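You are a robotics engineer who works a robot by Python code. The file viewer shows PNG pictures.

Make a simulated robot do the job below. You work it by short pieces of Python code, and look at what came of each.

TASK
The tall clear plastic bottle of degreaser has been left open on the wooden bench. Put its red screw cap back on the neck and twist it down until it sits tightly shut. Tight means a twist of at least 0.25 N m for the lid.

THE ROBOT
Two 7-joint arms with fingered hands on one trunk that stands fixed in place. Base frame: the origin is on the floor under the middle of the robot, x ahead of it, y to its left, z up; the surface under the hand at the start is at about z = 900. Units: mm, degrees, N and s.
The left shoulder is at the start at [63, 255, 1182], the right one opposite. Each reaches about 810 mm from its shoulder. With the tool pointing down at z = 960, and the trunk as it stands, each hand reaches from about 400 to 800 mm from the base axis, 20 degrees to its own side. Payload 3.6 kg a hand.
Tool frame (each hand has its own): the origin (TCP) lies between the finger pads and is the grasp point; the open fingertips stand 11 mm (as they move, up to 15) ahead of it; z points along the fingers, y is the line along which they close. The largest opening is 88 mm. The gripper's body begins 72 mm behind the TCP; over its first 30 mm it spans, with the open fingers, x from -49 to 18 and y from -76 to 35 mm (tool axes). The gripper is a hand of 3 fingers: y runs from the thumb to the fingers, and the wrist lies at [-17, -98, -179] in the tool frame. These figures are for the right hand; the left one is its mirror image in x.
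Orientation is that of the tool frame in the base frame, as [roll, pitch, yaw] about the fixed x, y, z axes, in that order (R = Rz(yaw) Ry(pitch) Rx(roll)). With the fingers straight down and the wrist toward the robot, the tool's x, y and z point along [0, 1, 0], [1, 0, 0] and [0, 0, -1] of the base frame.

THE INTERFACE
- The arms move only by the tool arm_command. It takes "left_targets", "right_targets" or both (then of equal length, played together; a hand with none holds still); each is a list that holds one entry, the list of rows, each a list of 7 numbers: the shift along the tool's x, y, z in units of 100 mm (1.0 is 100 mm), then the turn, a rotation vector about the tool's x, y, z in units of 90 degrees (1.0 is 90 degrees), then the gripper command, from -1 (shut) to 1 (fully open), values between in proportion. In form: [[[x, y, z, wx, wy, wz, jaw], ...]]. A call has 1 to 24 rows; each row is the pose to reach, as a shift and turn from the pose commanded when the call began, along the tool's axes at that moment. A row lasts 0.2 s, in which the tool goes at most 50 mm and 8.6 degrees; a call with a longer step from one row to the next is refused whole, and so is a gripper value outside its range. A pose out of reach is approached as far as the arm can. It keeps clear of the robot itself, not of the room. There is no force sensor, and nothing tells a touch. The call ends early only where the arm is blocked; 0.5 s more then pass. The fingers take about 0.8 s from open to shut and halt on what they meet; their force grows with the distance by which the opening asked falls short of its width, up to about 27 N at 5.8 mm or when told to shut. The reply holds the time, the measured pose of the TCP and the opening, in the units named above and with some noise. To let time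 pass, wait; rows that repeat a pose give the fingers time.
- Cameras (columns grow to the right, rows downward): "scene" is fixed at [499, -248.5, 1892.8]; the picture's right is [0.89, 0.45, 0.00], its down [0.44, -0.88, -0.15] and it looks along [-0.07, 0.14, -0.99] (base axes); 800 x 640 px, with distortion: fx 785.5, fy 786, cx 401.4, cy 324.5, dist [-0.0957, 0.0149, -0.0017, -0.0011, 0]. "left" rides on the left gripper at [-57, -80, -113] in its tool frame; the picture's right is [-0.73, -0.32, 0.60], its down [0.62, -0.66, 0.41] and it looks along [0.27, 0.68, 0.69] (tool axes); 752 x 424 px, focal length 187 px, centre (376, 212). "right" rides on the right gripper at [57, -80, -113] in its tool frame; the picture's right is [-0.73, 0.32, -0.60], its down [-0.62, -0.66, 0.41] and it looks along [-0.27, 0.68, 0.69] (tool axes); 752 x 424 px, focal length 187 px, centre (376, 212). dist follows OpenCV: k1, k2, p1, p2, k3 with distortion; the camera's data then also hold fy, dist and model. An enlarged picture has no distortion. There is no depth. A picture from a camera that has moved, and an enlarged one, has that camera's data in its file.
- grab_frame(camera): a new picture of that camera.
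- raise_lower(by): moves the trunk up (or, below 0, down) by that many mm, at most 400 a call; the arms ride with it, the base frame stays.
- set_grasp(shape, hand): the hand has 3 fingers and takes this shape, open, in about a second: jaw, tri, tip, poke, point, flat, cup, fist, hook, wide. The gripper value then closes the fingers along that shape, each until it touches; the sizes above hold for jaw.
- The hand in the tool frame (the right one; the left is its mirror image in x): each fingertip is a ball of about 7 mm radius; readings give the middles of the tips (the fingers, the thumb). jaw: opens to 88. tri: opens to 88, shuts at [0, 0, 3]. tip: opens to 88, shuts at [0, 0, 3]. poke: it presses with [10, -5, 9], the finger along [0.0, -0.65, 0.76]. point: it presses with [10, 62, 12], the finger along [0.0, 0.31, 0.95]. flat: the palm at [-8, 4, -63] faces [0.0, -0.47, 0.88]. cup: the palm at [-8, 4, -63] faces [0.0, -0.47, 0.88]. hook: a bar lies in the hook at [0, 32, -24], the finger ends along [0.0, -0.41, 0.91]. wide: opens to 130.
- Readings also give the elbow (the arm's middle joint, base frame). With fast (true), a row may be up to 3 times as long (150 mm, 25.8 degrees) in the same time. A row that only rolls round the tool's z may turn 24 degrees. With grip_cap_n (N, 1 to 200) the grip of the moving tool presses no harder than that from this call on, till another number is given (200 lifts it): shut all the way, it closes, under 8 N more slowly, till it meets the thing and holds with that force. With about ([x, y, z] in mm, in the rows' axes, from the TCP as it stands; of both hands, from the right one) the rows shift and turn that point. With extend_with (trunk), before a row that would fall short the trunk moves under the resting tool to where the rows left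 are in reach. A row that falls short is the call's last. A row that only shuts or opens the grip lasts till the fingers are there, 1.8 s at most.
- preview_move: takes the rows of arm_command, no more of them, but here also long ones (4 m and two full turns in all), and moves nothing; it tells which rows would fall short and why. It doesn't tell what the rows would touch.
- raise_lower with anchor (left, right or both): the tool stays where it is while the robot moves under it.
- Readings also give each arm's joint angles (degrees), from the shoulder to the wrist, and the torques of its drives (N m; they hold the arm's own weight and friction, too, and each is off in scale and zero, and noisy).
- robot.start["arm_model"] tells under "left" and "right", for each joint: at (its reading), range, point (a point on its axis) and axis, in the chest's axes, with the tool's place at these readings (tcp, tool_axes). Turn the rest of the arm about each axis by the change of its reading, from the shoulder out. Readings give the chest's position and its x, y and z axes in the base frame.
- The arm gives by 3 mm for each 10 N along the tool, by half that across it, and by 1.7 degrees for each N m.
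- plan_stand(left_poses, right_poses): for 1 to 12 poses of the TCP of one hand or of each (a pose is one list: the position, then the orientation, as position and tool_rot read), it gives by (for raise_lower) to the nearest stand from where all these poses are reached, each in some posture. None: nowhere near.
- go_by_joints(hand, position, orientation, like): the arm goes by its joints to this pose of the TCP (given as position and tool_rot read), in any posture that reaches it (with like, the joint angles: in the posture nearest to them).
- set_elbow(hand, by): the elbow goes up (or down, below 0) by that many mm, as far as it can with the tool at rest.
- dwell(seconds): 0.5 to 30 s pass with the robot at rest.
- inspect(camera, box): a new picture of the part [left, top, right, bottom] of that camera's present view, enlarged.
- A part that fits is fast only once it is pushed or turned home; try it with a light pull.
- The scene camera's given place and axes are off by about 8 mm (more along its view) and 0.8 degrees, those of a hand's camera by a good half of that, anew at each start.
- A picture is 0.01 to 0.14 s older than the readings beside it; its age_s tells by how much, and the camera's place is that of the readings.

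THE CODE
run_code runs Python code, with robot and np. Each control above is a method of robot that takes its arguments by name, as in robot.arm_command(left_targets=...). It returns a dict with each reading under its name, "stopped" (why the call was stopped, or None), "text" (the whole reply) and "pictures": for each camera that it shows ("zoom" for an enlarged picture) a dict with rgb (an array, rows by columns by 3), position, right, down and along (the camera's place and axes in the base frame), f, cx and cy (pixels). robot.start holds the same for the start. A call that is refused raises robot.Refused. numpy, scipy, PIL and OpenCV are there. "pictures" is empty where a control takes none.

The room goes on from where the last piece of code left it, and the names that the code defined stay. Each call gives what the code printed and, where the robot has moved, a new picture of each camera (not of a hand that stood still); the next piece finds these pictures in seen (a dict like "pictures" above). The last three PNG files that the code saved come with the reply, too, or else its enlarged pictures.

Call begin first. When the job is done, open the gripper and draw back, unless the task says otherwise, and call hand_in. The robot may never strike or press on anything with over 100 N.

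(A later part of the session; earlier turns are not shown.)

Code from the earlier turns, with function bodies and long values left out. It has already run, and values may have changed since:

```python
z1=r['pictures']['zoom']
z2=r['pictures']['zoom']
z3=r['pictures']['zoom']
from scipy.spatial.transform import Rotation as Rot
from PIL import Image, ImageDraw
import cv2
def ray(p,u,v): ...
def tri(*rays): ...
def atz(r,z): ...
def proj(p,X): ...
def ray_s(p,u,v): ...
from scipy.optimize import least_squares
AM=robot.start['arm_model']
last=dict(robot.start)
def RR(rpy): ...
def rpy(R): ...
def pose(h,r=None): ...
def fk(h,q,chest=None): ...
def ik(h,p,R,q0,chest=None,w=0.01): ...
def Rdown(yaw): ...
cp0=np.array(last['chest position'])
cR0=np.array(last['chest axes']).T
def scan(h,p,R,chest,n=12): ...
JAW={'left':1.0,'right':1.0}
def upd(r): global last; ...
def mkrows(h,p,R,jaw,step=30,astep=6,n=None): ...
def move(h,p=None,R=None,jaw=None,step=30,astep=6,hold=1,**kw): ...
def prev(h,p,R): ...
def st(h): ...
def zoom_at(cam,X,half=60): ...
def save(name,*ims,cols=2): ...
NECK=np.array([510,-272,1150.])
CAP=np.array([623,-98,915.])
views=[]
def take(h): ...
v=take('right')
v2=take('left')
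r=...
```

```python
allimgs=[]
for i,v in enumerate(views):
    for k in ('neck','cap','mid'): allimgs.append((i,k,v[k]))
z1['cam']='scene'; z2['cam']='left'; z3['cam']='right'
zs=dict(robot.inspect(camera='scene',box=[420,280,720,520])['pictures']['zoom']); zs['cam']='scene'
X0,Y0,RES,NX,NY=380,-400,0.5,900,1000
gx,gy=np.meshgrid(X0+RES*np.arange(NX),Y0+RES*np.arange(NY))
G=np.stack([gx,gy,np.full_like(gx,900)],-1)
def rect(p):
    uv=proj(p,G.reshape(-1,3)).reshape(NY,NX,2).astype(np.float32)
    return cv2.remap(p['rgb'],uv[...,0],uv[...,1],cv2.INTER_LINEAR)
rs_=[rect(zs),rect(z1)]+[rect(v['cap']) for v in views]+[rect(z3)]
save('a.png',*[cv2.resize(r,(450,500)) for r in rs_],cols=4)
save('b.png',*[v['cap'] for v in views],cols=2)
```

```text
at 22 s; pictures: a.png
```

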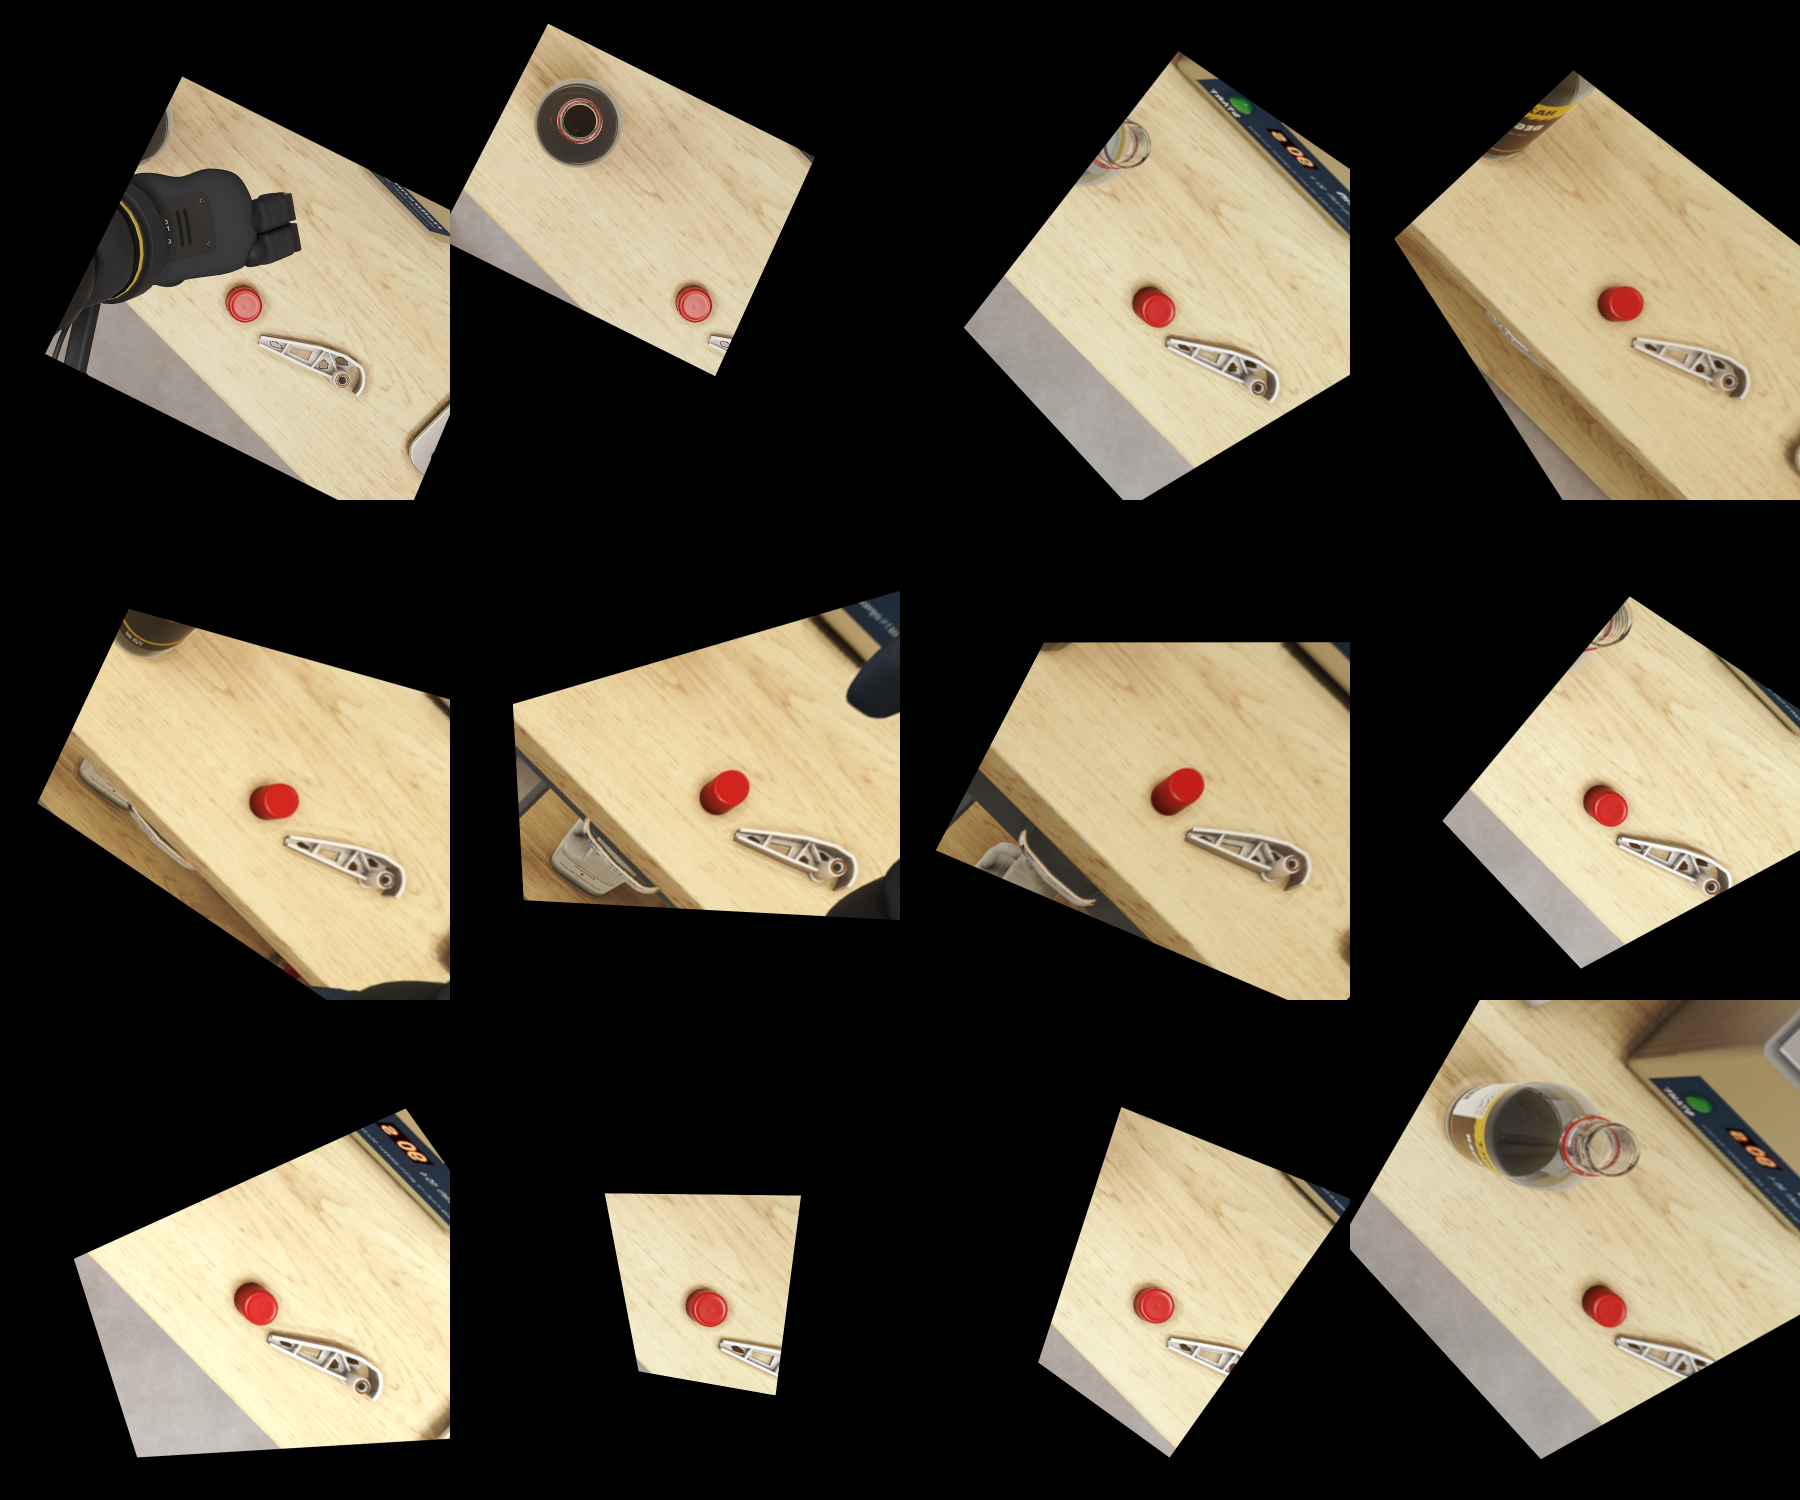

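```python
def hp(im):
    g=im[...,2].astype(np.float32)
    wood=(im[...,0]>170)&(im[...,1]>140)&(im[...,0].astype(int)-im[...,2]>25)
    wood=cv2.erode(wood.astype(np.uint8),np.ones((9,9),np.uint8))
    return cv2.GaussianBlur(g,(0,0),1.5)-cv2.GaussianBlur(g,(0,0),8),wood
refh,refm=hp(rect(z1))
T=40;Sr=26
pts=[(x,y) for x in range(T+Sr,NX-T-Sr,40) for y in range(T+Sr,NY-T-Sr,40) if refm[y-T:y+T,x-T:x+T].all()]
print(len(pts))
imgs=[(-1,z1)]+[(i,p) for i,k,p in allimgs]+[(9,z2),(10,z3)]
obs=[] # (img idx, point name, u, v)
for j,(x,y) in enumerate(pts):
    obs.append((0,j,*proj(z1,[X0+RES*x,Y0+RES*y,900])))
for ii,(vi,p) in enumerate(imgs):
    if ii==0: continue
    h_,m_=hp(rect(p)); c=0
    for j,(x,y) in enumerate(pts):
        if m_[y-T-8:y+T+8,x-T-8:x+T+8].mean()<0.999: continue
        s=cv2.matchTemplate(h_[y-T-Sr:y+T+Sr,x-T-Sr:x+T+Sr],refh[y-T:y+T,x-T:x+T],cv2.TM_CCOEFF_NORMED)
        _,mx,_,(a,b)=cv2.minMaxLoc(s)
        if mx<0.7 or min(a,b)<1 or max(a,b)>2*Sr-1: continue
        da=0.5*(s[b,a-1]-s[b,a+1])/(s[b,a-1]-2*mx+s[b,a+1]); db=0.5*(s[b-1,a]-s[b+1,a])/(s[b-1,a]-2*mx+s[b+1,a])
        obs.append((ii,j,*proj(p,[X0+RES*(x+a+da-Sr),Y0+RES*(y+b+db-Sr),900]))); c+=1
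    print(vi,c,end=' | ')
# off-plane features
def green(p):
    im=p['rgb'].astype(int); m=((im[...,1]>im[...,0]+30)&(im[...,1]>im[...,2]+25)).astype(np.uint8)
    m=cv2.morphologyEx(m,cv2.MORPH_CLOSE,np.ones((5,5),np.uint8))
    n,l,s,c=cv2.connectedComponentsWithStats(m)
    if n<2: return None
    k=1+np.argmax(s[1:,4]); x,y,w,h,a=s[k]
    if a<60 or x<2 or y<2 or x+w>m.shape[1]-2 or y+h>m.shape[0]-2: return None
    return c[k]+0.5
off=[]
for ii,(vi,p) in enumerate(imgs):
    g=green(p)
    if g is not None and ii: off.append((ii,'green',*g))
idx={(i,k):n+1 for n,(i,k,p) in enumerate(allimgs)}
for key,uv in {(0,'neck'):(384,219),(2,'neck'):(357,204),(3,'neck'):(1107-752,225),(5,'neck'):(1137-752,652-424),(6,'neck'):(395,1089-848),(7,'neck'):(1118-752,1049-848)}.items():
    off.append((idx[key],'neck',*uv))
off+=[(0,'neck',194,440),(len(imgs)-2,'neck',458,72),(len(imgs)-1,'neck',447,209)]
def corr(p,c):
    B=np.stack([p['right'],p['down'],p['along']],1).astype(float)
    U,_,Vt=np.linalg.svd(B); B=U@Vt
    B2=B@Rot.from_rotvec(np.radians(c[3:6])).as_matrix()
    q=dict(p); q['position']=np.array(p['position'],float)+B@c[:3]; q['right'],q['down'],q['along']=B2.T
    return q
ci={'scene':0,'left':1,'right':2}
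nv=11
O=np.array(obs); 
def unpack(x):
    return x[:18].reshape(3,6),x[18],x[19:25].reshape(2,3),x[25:25+6*nv].reshape(nv,6),x[25+6*nv:].reshape(-1,2)
def res(x):
    C,zt,P,V,Q=unpack(x); out=[]
    cs=[corr(p,C[ci[p['cam']]]+(V[vi] if vi>=0 else 0)) for vi,p in imgs]
    for ii,c in enumerate(cs):
        o=O[O[:,0]==ii]
        if len(o):
            X=np.c_[Q[o[:,1].astype(int)],np.full(len(o),zt)]
            out.append((proj(c,X)-o[:,2:]).ravel()/1.0)
    for ii,n,u,v in off: out.append((proj(cs[ii],P[int(n=='neck')])-[u,v])/1.0)
    out.append((C/np.array([[8,8,12,.8,.8,.8],[4,4,4,.45,.45,.45],[4,4,4,.45,.45,.45]])).ravel())
    out.append((V/np.array([.3,.3,.3,.08,.08,.08])).ravel())
    return np.concatenate(out)
x0=np.r_[np.zeros(18),900,[670,-300,950],[510,-272,1150],np.zeros(6*nv),np.array([[X0+RES*x,Y0+RES*y] for x,y in pts]).ravel()]
s=least_squares(res,x0,loss='soft_l1',max_nfev=40)
C,zt,P,V,Q=unpack(s.x)
print('\nC',C,'\nzt',zt,'P',P,'\nV',V,'rms',np.sqrt(np.mean(s.fun**2)))
cov=np.linalg.inv(s.jac.T@s.jac); print('sd',np.sqrt(np.diag(cov))[:25])
print(s.fun[2*len(O):2*len(O)+2*len(off)].reshape(-1,2).T)
```

```text
61
0 36 | 0 27 | 0 46 | 1 0 | 1 0 | 1 0 | 2 0 | 2 0 | 2 0 | 3 0 | 3 0 | 3 0 | 4 0 | 4 0 | 4 0 | 5 23 | 5 23 | 5 44 | 6 24 | 6 17 | 6 39 | 7 1 | 7 10 | 7 59 | 8 0 | 8 20 | 8 59 | 9 0 | 10 36 | 
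C [[-1.18 14.25 -9.62  0.67  0.11 -0.59]
 [ 6.89  5.41  0.85  0.26  0.1   0.89]
 [ 2.63  1.49  0.33  0.14 -0.39 -0.36]] 
zt 900.8312854429757 P [[ 680.81 -296.97  966.57]
 [ 511.91 -276.95 1141.03]] 
V [[ 0.08  0.01  0.27  0.02  0.09  0.02]
 [-0.    0.02  0.01 -0.02 -0.01  0.01]
 [ 0.09  0.09  0.01 -0.03  0.05  0.03]
 [ 0.02 -0.12 -0.1   0.11  0.03 -0.  ]
 [-0.04 -0.04 -0.01  0.03 -0.02 -0.03]
 [ 0.13 -0.07 -0.29  0.03 -0.11 -0.02]
 [-2.88 -1.7  -0.19  0.08 -0.18  0.24]
 [ 0.09 -0.36 -0.   -0.33  0.48 -0.34]
 [-0.06  0.27  0.17 -0.22 -0.01 -0.11]
 [-0.05  0.06  0.1  -0.04 -0.05  0.01]
 [ 0.06 -0.12  0.04  0.08  0.01  0.1 ]] rms 0.5376741976940805
sd [2.39 2.94 4.31 0.23 0.22 0.26 3.46 2.41 2.68 0.27 0.23 0.36 2.28 2.48
 2.95 0.19 0.19 0.24 4.12 2.69 1.46 4.23 2.   1.17 3.8 ]
[[-0.13 -0.27  0.09  0.05 -0.13  0.91  2.49 -0.72  0.45  0.51 -0.23  0.08
   0.28 -0.13 -0.12 -0.03  1.69  0.22 -0.11  0.69 -2.25 -0.43 -0.19 -0.22
   1.24]
 [-0.07 -0.1  -0.04  0.12  0.04  0.14  0.37 -0.73 -0.1   0.01  0.21  0.03
  -0.08 -0.07  0.05 -0.37  0.67  0.29 -0.66 -0.66 -1.24  0.42  0.2   0.36
   0.34]]
at 22 s; pictures: none, as the robot has not moved
```

```python
for v in views: print(v['h'],v['pose'][0],[v[k]['position'] for k in ('neck','cap','mid')], [np.round(v[k]['along']*1000,1) for k in ('neck','cap','mid')])
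def hp(im):
    g=im[...,2].astype(np.float32)
    wood=(im[...,0]>150)&(im[...,1]>120)&(im[...,0].astype(int)-im[...,2]>25)
    wood=cv2.erode(wood.astype(np.uint8),np.ones((9,9),np.uint8))
    return cv2.GaussianBlur(g,(0,0),2.5)-cv2.GaussianBlur(g,(0,0),10),wood
def match(C,thr=0.6):
    obs=[]; zc=corr(z1,C[0]); refh,refm=hp(rect(zc))
    pts=[(x,y) for x in range(T+Sr,NX-T-Sr,40) for y in range(T+Sr,NY-T-Sr,40) if refm[y-T:y+T,x-T:x+T].all()]
    for j,(x,y) in enumerate(pts): obs.append((0,j,*proj(zc,[X0+RES*x,Y0+RES*y,900])))
    for ii,(vi,p) in enumerate(imgs):
        if ii==0: continue
        p=corr(p,C[ci[p['cam']]])
        h_,m_=hp(rect(p)); c=0
        for j,(x,y) in enumerate(pts):
            if m_[y-T-8:y+T+8,x-T-8:x+T+8].mean()<0.999: continue
            s=cv2.matchTemplate(h_[y-T-Sr:y+T+Sr,x-T-Sr:x+T+Sr],refh[y-T:y+T,x-T:x+T],cv2.TM_CCOEFF_NORMED)
            _,mx,_,(a,b)=cv2.minMaxLoc(s)
            if mx<thr or min(a,b)<1 or max(a,b)>2*Sr-1: continue
            da=0.5*(s[b,a-1]-s[b,a+1])/(s[b,a-1]-2*mx+s[b,a+1]); db=0.5*(s[b-1,a]-s[b+1,a])/(s[b-1,a]-2*mx+s[b+1,a])
            obs.append((ii,j,*proj(p,[X0+RES*(x+a+da-Sr),Y0+RES*(y+b+db-Sr),900]))); c+=1
        print(vi,c,end=' | ')
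    return pts,np.array(obs)
pts,O=match(C,0.7)
x0=np.r_[C.ravel(),900,P.ravel(),np.zeros(6*nv),np.array([[X0+RES*x,Y0+RES*y] for x,y in pts]).ravel()]
s=least_squares(res,x0,loss='soft_l1',max_nfev=40)
C,zt,P,V,Q=unpack(s.x)
print('\nC',C,'\nzt',zt,'P',P,'\nV',V,'rms',np.sqrt(np.mean(s.fun**2)))
cov=np.linalg.inv(s.jac.T@s.jac); print('sd',np.sqrt(np.diag(cov))[:25])
print(s.fun[2*len(O):2*len(O)+2*len(off)].reshape(-1,2).T)
```

```text
right [ 444.5 -363.2 1402.1] [array([ 365.5, -304.9, 1515.4]), array([ 365.5, -304.9, 1515.4]), array([ 365.5, -304.9, 1515.4])] [array([ 673.3, -266.5, -689.8]), array([ 673.3, -266.5, -689.8]), array([ 673.3, -266.5, -689.8])]
left [ 414.9  -11.  1363.5] [array([ 334.8,  -70.2, 1477.3]), array([ 334.8,  -70.2, 1477.3]), array([ 334.8,  -70.2, 1477.3])] [array([ 671.8,  270.7, -689.6]), array([ 671.8,  270.7, -689.6]), array([ 671.8,  270.7, -689.6])]
left [ 428.1  -41.  1253.3] [array([ 331.3,  -59.3, 1365.5]), array([ 331.3,  -59.3, 1365.5]), array([ 331.3,  -59.3, 1365.5])] [array([ 724.8,  -45.7, -687.4]), array([ 724.8,  -45.7, -687.4]), array([ 724.8,  -45.7, -687.4])]
left [ 479.1   45.  1182.5] [array([ 384.8,   78.1, 1293.5]), array([ 384.8,   78.1, 1293.5]), array([ 384.8,   78.1, 1293.5])] [array([ 613.7, -397.9, -682. ]), array([ 613.7, -397.9, -682. ]), array([ 613.7, -397.9, -682. ])]
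left [ 398.6  164.8 1197. ] [array([ 306.4,  139.1, 1309.7]), array([ 306.4,  139.1, 1309.7]), array([ 306.4,  139.1, 1309.7])] [array([ 723.6,   23.3, -689.9]), array([ 723.6,   23.3, -689.9]), array([ 723.6,   23.3, -689.9])]
right [ 470.6 -327.8 1274.4] [array([ 391.7, -269.6, 1385.1]), array([ 391.7, -269.6, 1385.1]), array([ 391.7, -269.6, 1385.1])] [array([ 674.2, -267.8, -688.4]), array([ 674.2, -267.8, -688.4]), array([ 674.2, -267.8, -688.4])]
right [ 518.6 -300.7 1246.4] [array([ 422.3, -287. , 1359.4]), array([ 422.3, -287. , 1359.4]), array([ 422.3, -287. , 1359.4])] [array([ 719.9,   84.2, -689.1]), array([ 719.9,   84.2, -689.1]), array([ 719.9,   84.2, -689.1])]
right [ 499.9 -260.7 1240. ] [array([ 476. , -165.8, 1352.6]), array([ 476. , -165.8, 1352.6]), array([ 476. , -165.8, 1352.6])] [array([ 347.7, -641.8, -683.6]), array([ 347.7, -641.8, -683.6]), array([ 347.7, -641.8, -683.6])]
right [ 559.2 -199.9 1249.5] [array([ 492.3, -128.7, 1363. ]), array([ 492.3, -128.7, 1363. ]), array([ 492.3, -128.7, 1363. ])] [array([ 613.7, -381.8, -691. ]), array([ 613.7, -381.8, -691. ]), array([ 613.7, -381.8, -691. ])]
0 45 | 0 31 | 0 48 | 1 0 | 1 48 | 1 62 | 2 0 | 2 44 | 2 60 | 3 0 | 3 34 | 3 61 | 4 0 | 4 36 | 4 60 | 5 22 | 5 25 | 5 47 | 6 25 | 6 19 | 6 42 | 7 2 | 7 12 | 7 62 | 8 0 | 8 24 | 8 64 | 9 51 | 10 38 | 
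C [[ -2.43  11.   -15.69   0.29   0.79  -0.03]
 [  0.66   2.13   2.23   0.02   0.49  -0.07]
 [  4.7   -5.12   1.58  -0.01   0.15   0.22]] 
zt 903.9263687437224 P [[ 691.02 -299.1   969.26]
 [ 518.81 -276.72 1146.56]] 
V [[ 0.07  0.11  0.03 -0.03  0.06  0.01]
 [-0.02 -0.06  0.11  0.02 -0.05 -0.01]
 [-0.02  0.02  0.07  0.03 -0.02 -0.  ]
 [-0.04 -0.07 -0.06  0.    0.03 -0.01]
 [ 0.02  0.03 -0.05 -0.01  0.01  0.01]
 [ 0.21 -0.03 -0.31  0.03 -0.05 -0.02]
 [-0.27 -0.04  0.02 -0.06  0.01  0.04]
 [-0.07 -0.   -0.19 -0.04 -0.08 -0.02]
 [ 0.01  0.04  0.55  0.03  0.04 -0.07]
 [ 0.07  0.09 -0.05 -0.05  0.03  0.01]
 [ 0.03 -0.09  0.06  0.07  0.01  0.07]] rms 0.36385541784003694
sd [1.86 2.01 3.74 0.13 0.11 0.16 2.28 1.78 2.5  0.12 0.12 0.12 2.18 1.66
 2.48 0.12 0.11 0.12 3.71 1.08 0.89 3.75 0.7  0.59 3.56]
[[ 0.02 -0.12  0.16 -0.38 -0.31 -0.25 -0.08 -0.35  0.15  0.39 -0.88 -0.18
  -0.06 -0.37 -0.59 -0.1   0.2  -0.14 -0.71  1.25 -1.85 -0.59 -0.17  0.37
   0.55]
 [ 0.16  0.13  0.05 -0.14 -0.06 -0.33 -0.05 -0.2   0.15  0.11  0.4   0.11
  -0.06 -0.12 -0.7   0.01  1.84  1.39 -3.17 -0.33 -0.55 -0.39  0.24  0.43
   0.5 ]]
at 22 s; pictures: none, as the robot has not moved
```

```python
for v in views:
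    p,R=v['pose']; c=v['cap']
    B=np.stack([c['right'],c['down'],c['along']],1)
    print(v['h'],R.T@(c['position']-p),(R.T@B).T.ravel()*100)
def cc(p): return corr(p,C[ci[p['cam']]])
def redmask(p):
    im=p['rgb'].astype(int); return ((im[...,0]>1.9*im[...,1])&(im[...,0]>1.7*im[...,2])&(im[...,0]>45)).astype(np.uint8)
def caphull(p,X):
    m=cv2.morphologyEx(redmask(p),cv2.MORPH_CLOSE,np.ones((5,5),np.uint8))
    cs,_=cv2.findContours(m,cv2.RETR_EXTERNAL,cv2.CHAIN_APPROX_NONE)
    c=max(cs,key=cv2.contourArea)[:,0].astype(float)+0.5
    return c
th=np.radians(np.arange(0,360,3)); dirs=np.stack([np.cos(th),np.sin(th)],1)[::5]
def cylpts(x,y,z0,z1_,r,ax=(0,0)):
    a=np.stack([r*np.cos(th),r*np.sin(th),0*th],1)
    Rm=Rot.from_rotvec([*np.radians(ax),0]).as_matrix()
    return np.r_[a,a+[0,0,z1_-z0]]@Rm.T+[x,y,z0]
ci_=[(cc(v['cap']),caphull(v['cap'],CAP)) for v in views]
def f(x):
    X=cylpts(*x); return np.concatenate([(proj(p,X)@dirs.T).max(0)-(c@dirs.T).max(0)-0.5 for p,c in ci_])
s2=least_squares(f,[628,-100,903,920,17],loss='soft_l1'); print(s2.x,np.sqrt(np.mean(s2.fun**2)))
capfit=s2.x
ims=[]
for p,c in ci_:
    im=p['rgb'].copy()
    for u,w in proj(p,cylpts(*capfit))[::3]: cv2.circle(im,(int(u),int(w)),1,(0,255,255),-1)
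    u,w=c.mean(0).astype(int); ims.append(cv2.resize(im[max(w-70,0):w+70,u-90:u+90],None,fx=2.5,fy=2.5))
save('a.png',*ims,cols=3)
```

```text
right [  58.36  -79.5  -112.92] [-73.39  31.96 -59.93 -62.49 -66.38  41.1  -26.65  67.62  68.7 ]
left [ -58.46  -80.6  -113.83] [-73.66 -31.87  59.67  62.19 -66.58  41.21  26.59  67.47  68.87]
left [ -57.97  -79.6  -112.24] [-73.57 -31.77  59.82  62.19 -66.68  41.06  26.85  67.41  68.81]
left [ -57.45  -80.92 -111.63] [-73.46 -31.73  59.97  62.31 -66.53  41.12  26.86  67.58  68.65]
left [ -55.62  -78.34 -112.39] [-73.51 -31.67  59.95  62.22 -66.63  41.09  26.93  67.51  68.68]
right [  58.26  -79.19 -110.46] [-73.36  31.9  -59.99 -62.46 -66.44  41.04 -26.78  67.59  68.68]
right [  57.72  -78.49 -112.86] [-73.37  32.03 -59.93 -62.47 -66.48  40.97 -26.72  67.5   68.79]
right [  57.2   -78.82 -113.01] [-73.59  31.75 -59.8  -62.23 -66.52  41.24 -26.7   67.58  68.71]
right [  58.62  -78.85 -113.02] [-73.52  31.72 -59.9  -62.18 -66.72  41.02 -26.95  67.4   68.77]
[638.18 -98.73 902.72 923.04  16.66] 1.344805407127352
at 22 s; pictures: a.png
```

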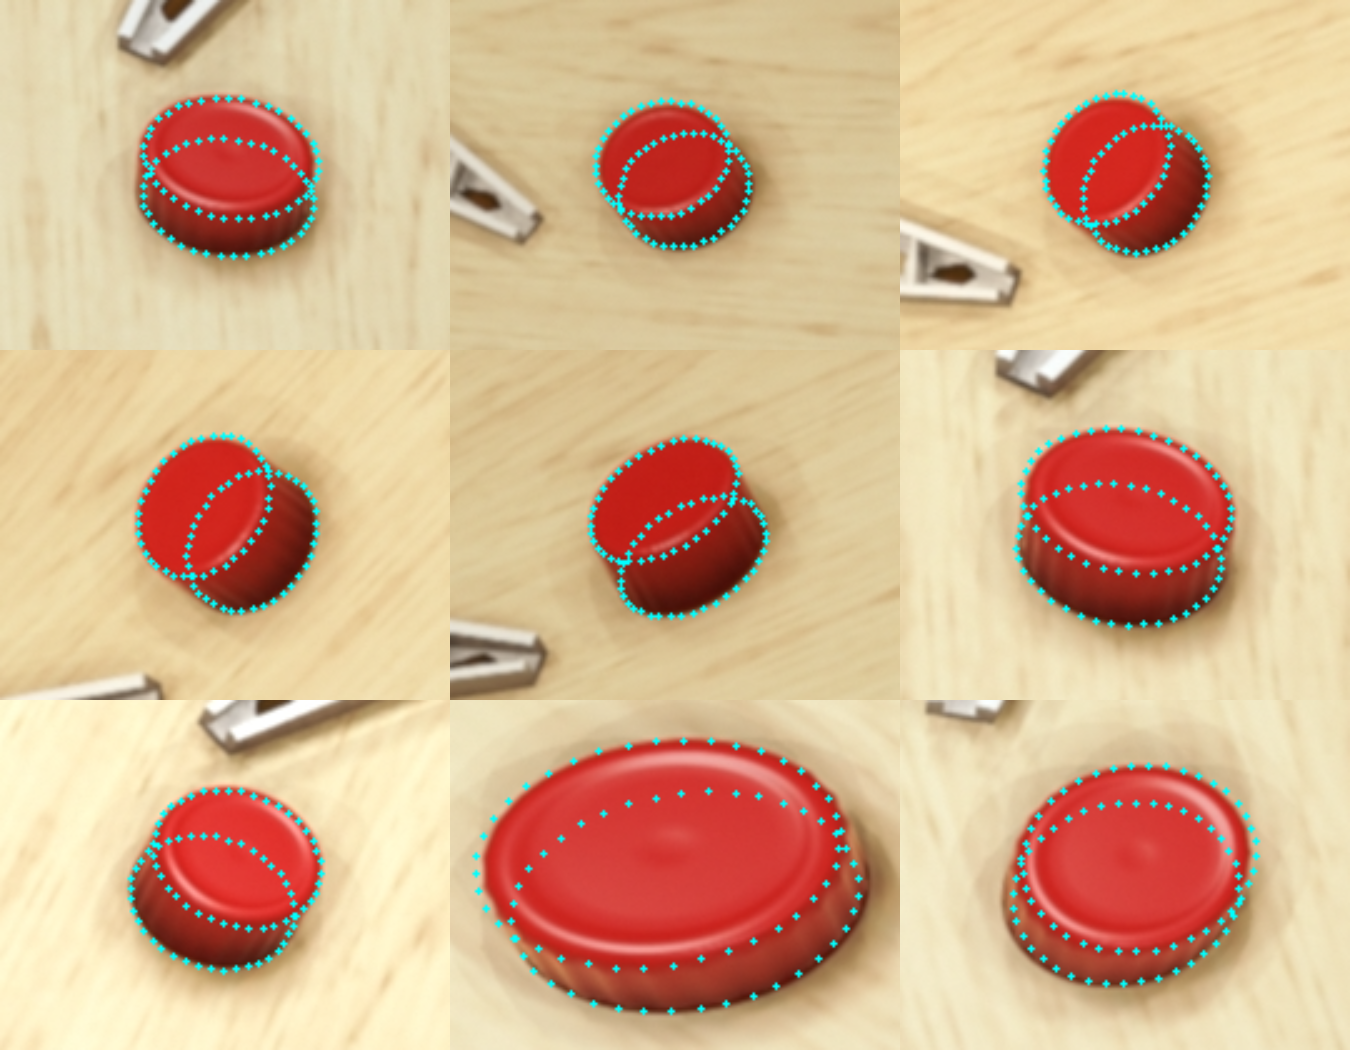

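```python
shots=[]
for shape in ('jaw','tri'):
    if shape!='jaw': upd(robot.set_grasp(shape=shape,hand='right'))
    for j in (0.4,0.1,-0.25,-0.5):
        r=upd(robot.arm_command(right_targets=[[[0,0,0,0,0,0,j]]*2]))
        print(shape,j,r['right_finger_gap'],r['right_fingertips'],r['right_position'])
        if j==-0.25: shots.append(robot.inspect(camera='right',box=[230,150,470,330])['pictures']['zoom'])
upd(robot.set_grasp(shape='jaw',hand='right')); st('right')
save('a.png',*shots)
```

```text
jaw 0.4 62.8 [[10.0, 38.2, 4.5], [-9.3, 38.1, 4.1], [-0.4, -39.0, 2.7]] [559.2, -199.9, 1249.6]
jaw 0.1 47.4 [[9.3, 31.9, 4.1], [-9.5, 32.0, 3.8], [-0.6, -32.0, 1.2]] [559.2, -199.9, 1249.6]
jaw -0.25 33.4 [[9.6, 24.1, 2.7], [-9.4, 23.4, 3.1], [0.6, -24.6, 2.4]] [559.2, -199.9, 1249.6]
jaw -0.5 20.6 [[10.5, 17.6, 2.8], [-10.0, 18.2, 2.5], [-0.4, -17.6, 1.9]] [559.2, -199.9, 1249.6]
tri 0.4 61.7 [[10.4, 39.2, 3.4], [-9.8, 38.8, 3.4], [0.1, -39.0, 3.0]] [559.2, -199.9, 1249.6]
tri 0.1 47.9 [[10.7, 30.8, 4.5], [-10.2, 31.2, 4.5], [-0.7, -32.2, 3.1]] [559.2, -199.9, 1249.6]
tri -0.25 32.4 [[10.3, 22.7, 2.4], [-10.0, 22.9, 3.2], [0.3, -25.7, 2.1]] [559.2, -199.9, 1249.6]
tri -0.5 20.5 [[9.8, 15.3, 2.2], [-9.6, 14.9, 1.5], [0.2, -15.6, 2.6]] [559.2, -199.9, 1249.6]
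right [559.2, -199.9, 1249.6] [-179.8, -0.2, 79.8] gap 81.8 q [108.5, 38.4, -85.1, 95.9, -110.3, 88.8, -113.7] elbow [288.7, -426.3, 1358.6]
at 33 s; pictures: scene, right, a.png
```

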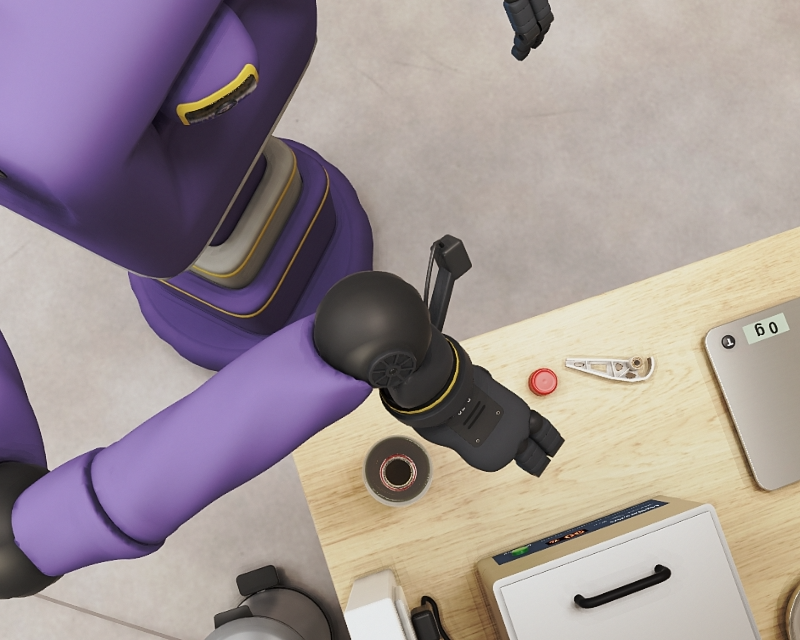

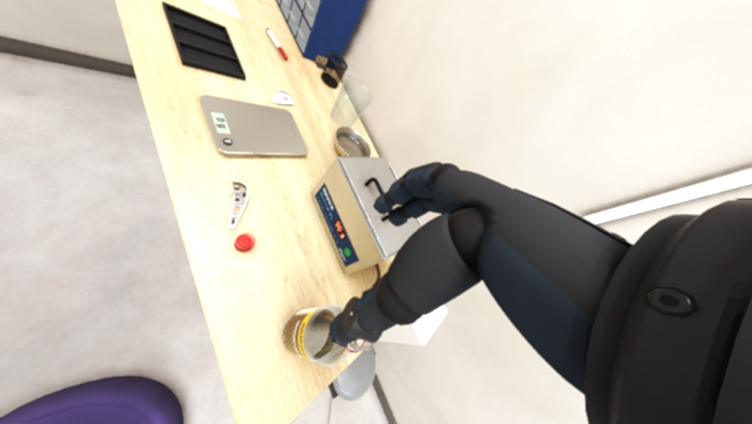

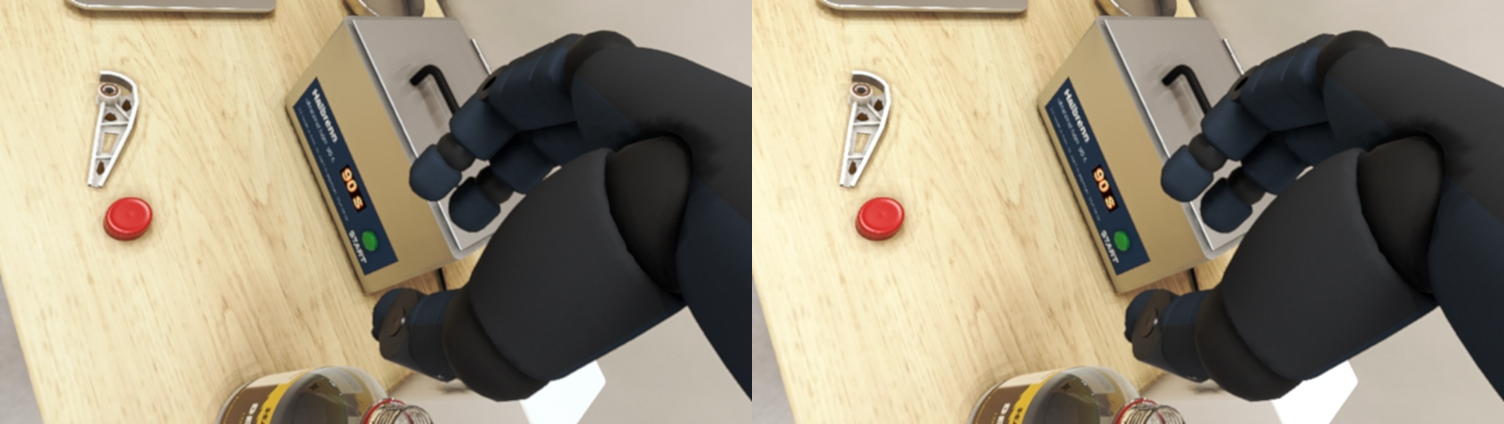

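```python
def Rax(ax,deg): return Rot.from_rotvec(np.radians(deg)*np.array(ax,float)/np.linalg.norm(ax)).as_matrix()
NECK=np.array([518.8,-276.7,1146.6]); CAP=np.array([638,-99,913.])
def Rside(phi,pitch=0):
    z=np.array([np.cos(np.radians(phi)),np.sin(np.radians(phi)),0]); x=np.array([0,0,-1.]); y=np.cross(z,x)
    return np.stack([x,y,z],1)@Rax([0,1,0],pitch)
for p,R in [((540,-280,1250),Rax([1,0,0],30)@Rdown(90)),((540,-280,1260),Rax([0,1,0],-22)@Rdown(80)),((500,-330,1260),Rax([1,0,0],-18)@Rdown(90))]:
    t=prev('right',p,R); print(t)
    if t.startswith('every'):
        move('right',p,R); st('right'); upd(robot.dwell(seconds=0.5)); take('right')
move('right',(500,-330,1270),Rdown(90))
print(prev('left',(440,60,1130),Rside(-70)))
q,e=ik('left',np.array([440,60,1130.]),Rside(-70),np.array(last['left_joint angles'])); print(q,e,fk('left',q)[2])
q,e=ik('left',np.array([519,-277,1020.]),Rside(-75),q); print(q,e,fk('left',q)[2])
save('a.png',*[v[k] for v in views[9:] for k in ('neck','mid')])
```

```text
every row is in reach
right fingertips at the last pose, as now bent (base frame): [[591.0, -269.0, 1253.0], [591.0, -286.0, 1243.0], [488.0, -279.0, 1250.0]]
right [539.6, -278.9, 1251.5] [179.5, -29.9, 90.3] gap 81.8 q [95.5, 63.4, -72.5, 99.1, -88.3, 62.9, -133.0] elbow [203.2, -518.4, 1300.2]
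every row is in reach
right fingertips at the last pose, as now bent (base frame): [[590.0, -279.0, 1276.0], [587.0, -299.0, 1275.0], [493.0, -271.0, 1239.0]]
right [539.3, -280.2, 1258.0] [158.4, -3.8, 80.6] gap 81.8 q [101.4, 59.9, -80.3, 119.2, -131.7, 78.5, -108.2] elbow [215.6, -508.0, 1319.2]
every row is in reach
right fingertips at the last pose, as now bent (base frame): [[552.0, -322.0, 1255.0], [552.0, -341.0, 1262.0], [449.0, -331.0, 1261.0]]
right [504.0, -331.5, 1259.6] [-179.6, 18.1, 90.2] gap 81.8 q [109.3, 57.0, -82.7, 109.4, -113.4, 95.0, -138.6] elbow [225.6, -500.1, 1345.0]
every row is in reach
left fingertips at the last pose, as now bent (base frame): [[489.0, 74.0, 1141.0], [489.0, 74.0, 1121.0], [392.0, 41.0, 1132.0]]
[  0.49  10.21 -19.36 129.51  23.35 -34.16  79.38] 0.006164340767427798 [[  38.9   188.1  1287.93]
 [  38.88  256.1  1287.89]
 [  35.17  272.62 1195.84]
 [  54.14  301.7   978.23]
 [ 139.86  266.05 1005.18]
 [ 286.82  194.76 1113.33]
 [ 332.99  164.82 1113.34]]
[ 50.71 -23.   -85.04  37.68 109.35  31.69  33.26] 0.24497041389876698 [[  38.9   188.1  1287.93]
 [  38.88  256.1  1287.87]
 [ 102.81  219.48 1230.14]
 [ 245.43  107.29 1105.13]
 [ 299.78   41.28 1060.  ]
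 [ 378.09 -129.17 1003.53]
 [ 421.46 -163.04 1003.48]]
at 45 s; pictures: scene, right, a.png
```

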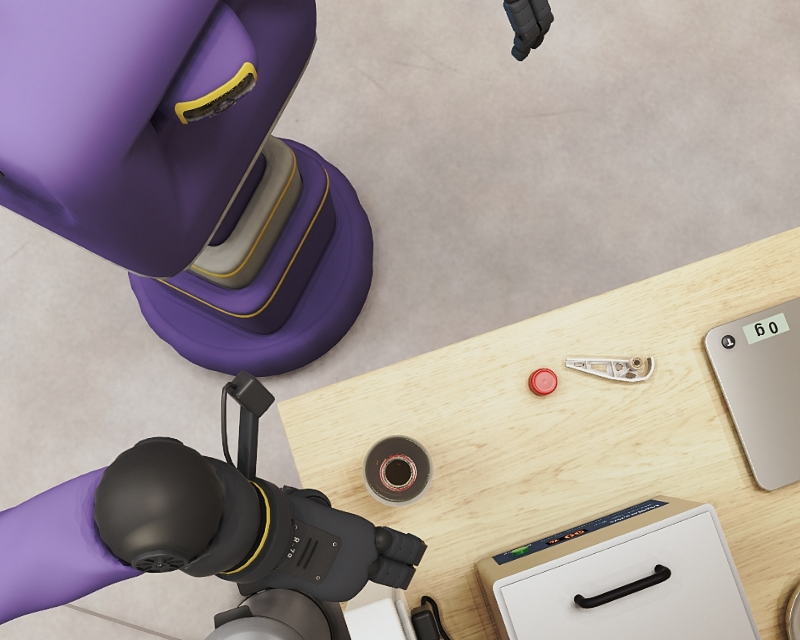

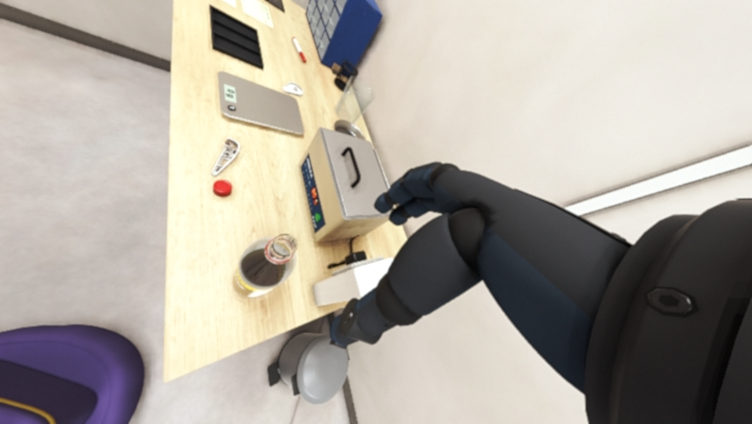

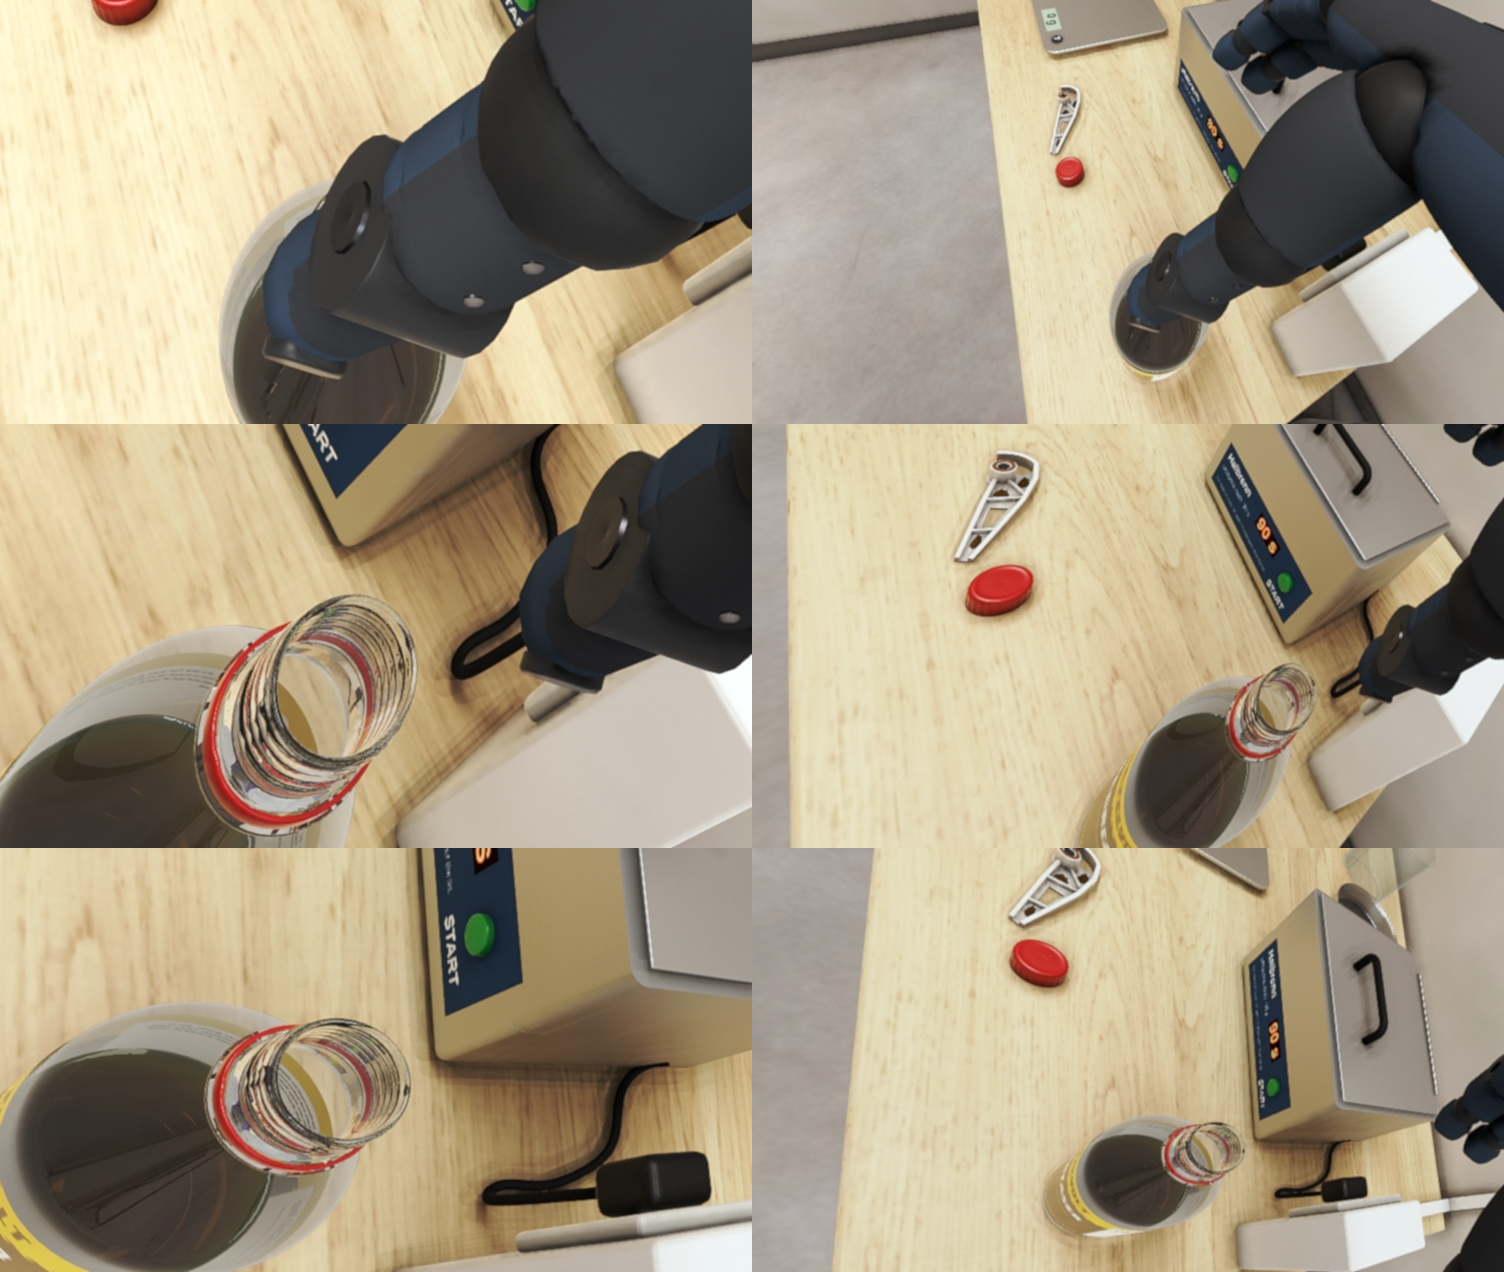

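```python
t=prev('left',(440,100,1150),Rside(-70)); print(t)
if t.startswith('every'):
    move('left',(440,100,1150),Rside(-70)); st('left'); upd(robot.dwell(seconds=0.5)); take('left')
def rebuild():
    global allimgs,imgs,idx,off,nv
    allimgs=[(i,k,v[k]) for i,v in enumerate(views) for k in ('neck','cap','mid')]
    n=len(views); nv=n+2
    imgs=[(-1,z1)]+[(i,p) for i,k,p in allimgs]+[(n,z2),(n+1,z3)]
    off=[]
    for ii,(vi,p) in enumerate(imgs):
        g=green(p)
        if g is not None and ii and np.linalg.norm(proj(cc(p),P[0])-g)<8 and vi!=9: off.append((ii,'green',*g))
    idx={(i,k):n+1 for n,(i,k,p) in enumerate(allimgs)}
    for key,uv in {(0,'neck'):(384,219),(2,'neck'):(357,204),(3,'neck'):(1107-752,225),(5,'neck'):(1137-752,652-424),(6,'neck'):(395,1089-848),(7,'neck'):(1118-752,1049-848)}.items():
        off.append((idx[key],'neck',*uv))
    off+=[(0,'neck',194,440)]
rebuild()
pts,O=match(C,0.7)
x0=np.r_[C.ravel(),900,P.ravel(),np.zeros(6*nv),np.array([[X0+RES*x,Y0+RES*y] for x,y in pts]).ravel()]
s=least_squares(res,x0,loss='soft_l1',max_nfev=25)
C,zt,P,V,Q=unpack(s.x)
print('\nC',C,'\nzt',zt,'P',P,'\nV',V,'rms',np.sqrt(np.mean(s.fun**2)))
cov=np.linalg.inv(s.jac.T@s.jac); print('sd',np.sqrt(np.diag(cov))[:25])
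save('a.png',*[views[-1][k] for k in ('neck','cap','mid')])
```

```text
every row is in reach
left fingertips at the last pose, as now bent (base frame): [[489.0, 114.0, 1161.0], [489.0, 114.0, 1141.0], [392.0, 81.0, 1151.0]]
left [440.0, 99.9, 1150.6] [-40.7, 89.6, -111.0] gap 87.6 q [19.7, 47.1, -42.2, 133.8, -15.0, -30.8, 149.4] elbow [124.7, 469.8, 1077.1]
0 44 | 0 33 | 0 47 | 1 0 | 1 49 | 1 63 | 2 0 | 2 46 | 2 62 | 3 0 | 3 38 | 3 63 | 4 0 | 4 46 | 4 62 | 5 24 | 5 25 | 5 47 | 6 27 | 6 20 | 6 45 | 7 2 | 7 13 | 7 63 | 8 0 | 8 27 | 8 65 | 9 23 | 9 28 | 9 47 | 10 1 | 10 6 | 10 52 | 11 2 | 11 4 | 11 55 | 12 0 | 12 0 | 12 17 | 13 55 | 14 35 | 
C [[ -1.66  12.06 -10.46   0.29   0.75  -0.04]
 [  3.39   4.28   6.22   0.04   0.54  -0.12]
 [  1.83  -3.38   5.09  -0.04   0.16   0.16]] 
zt 898.8725393157116 P [[ 691.2  -299.19  964.46]
 [ 519.17 -276.81 1141.44]] 
V [[ 0.05  0.05  0.09 -0.    0.05  0.01]
 [-0.   -0.05  0.17  0.   -0.06 -0.01]
 [-0.02  0.03  0.05  0.03 -0.02  0.01]
 [-0.03 -0.07 -0.12 -0.01  0.02 -0.01]
 [-0.04  0.08 -0.04  0.01  0.01  0.05]
 [ 0.25 -0.02 -0.41  0.06 -0.06 -0.01]
 [-0.3  -0.    0.11 -0.05  0.    0.07]
 [-0.19 -0.07 -0.13 -0.02 -0.08  0.01]
 [-0.02  0.01  0.78  0.04  0.03 -0.03]
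 [ 0.02  0.07 -0.03 -0.06  0.02  0.  ]
 [ 0.22 -0.04 -0.35  0.02 -0.02 -0.04]
 [-0.02  0.12  0.16 -0.06  0.04 -0.07]
 [ 0.04 -0.02  0.01  0.02  0.01 -0.02]
 [ 0.06  0.06 -0.04 -0.09  0.04 -0.02]
 [-0.01 -0.14  0.03  0.09  0.    0.08]] rms 0.37404841936515587
sd [1.9  1.89 1.76 0.12 0.11 0.1  0.86 0.93 0.93 0.09 0.09 0.09 0.73 0.71
 0.87 0.08 0.09 0.09 0.9  0.95 0.68 1.13 0.68 0.51 0.88]
at 52 s; pictures: scene, left, a.png
```

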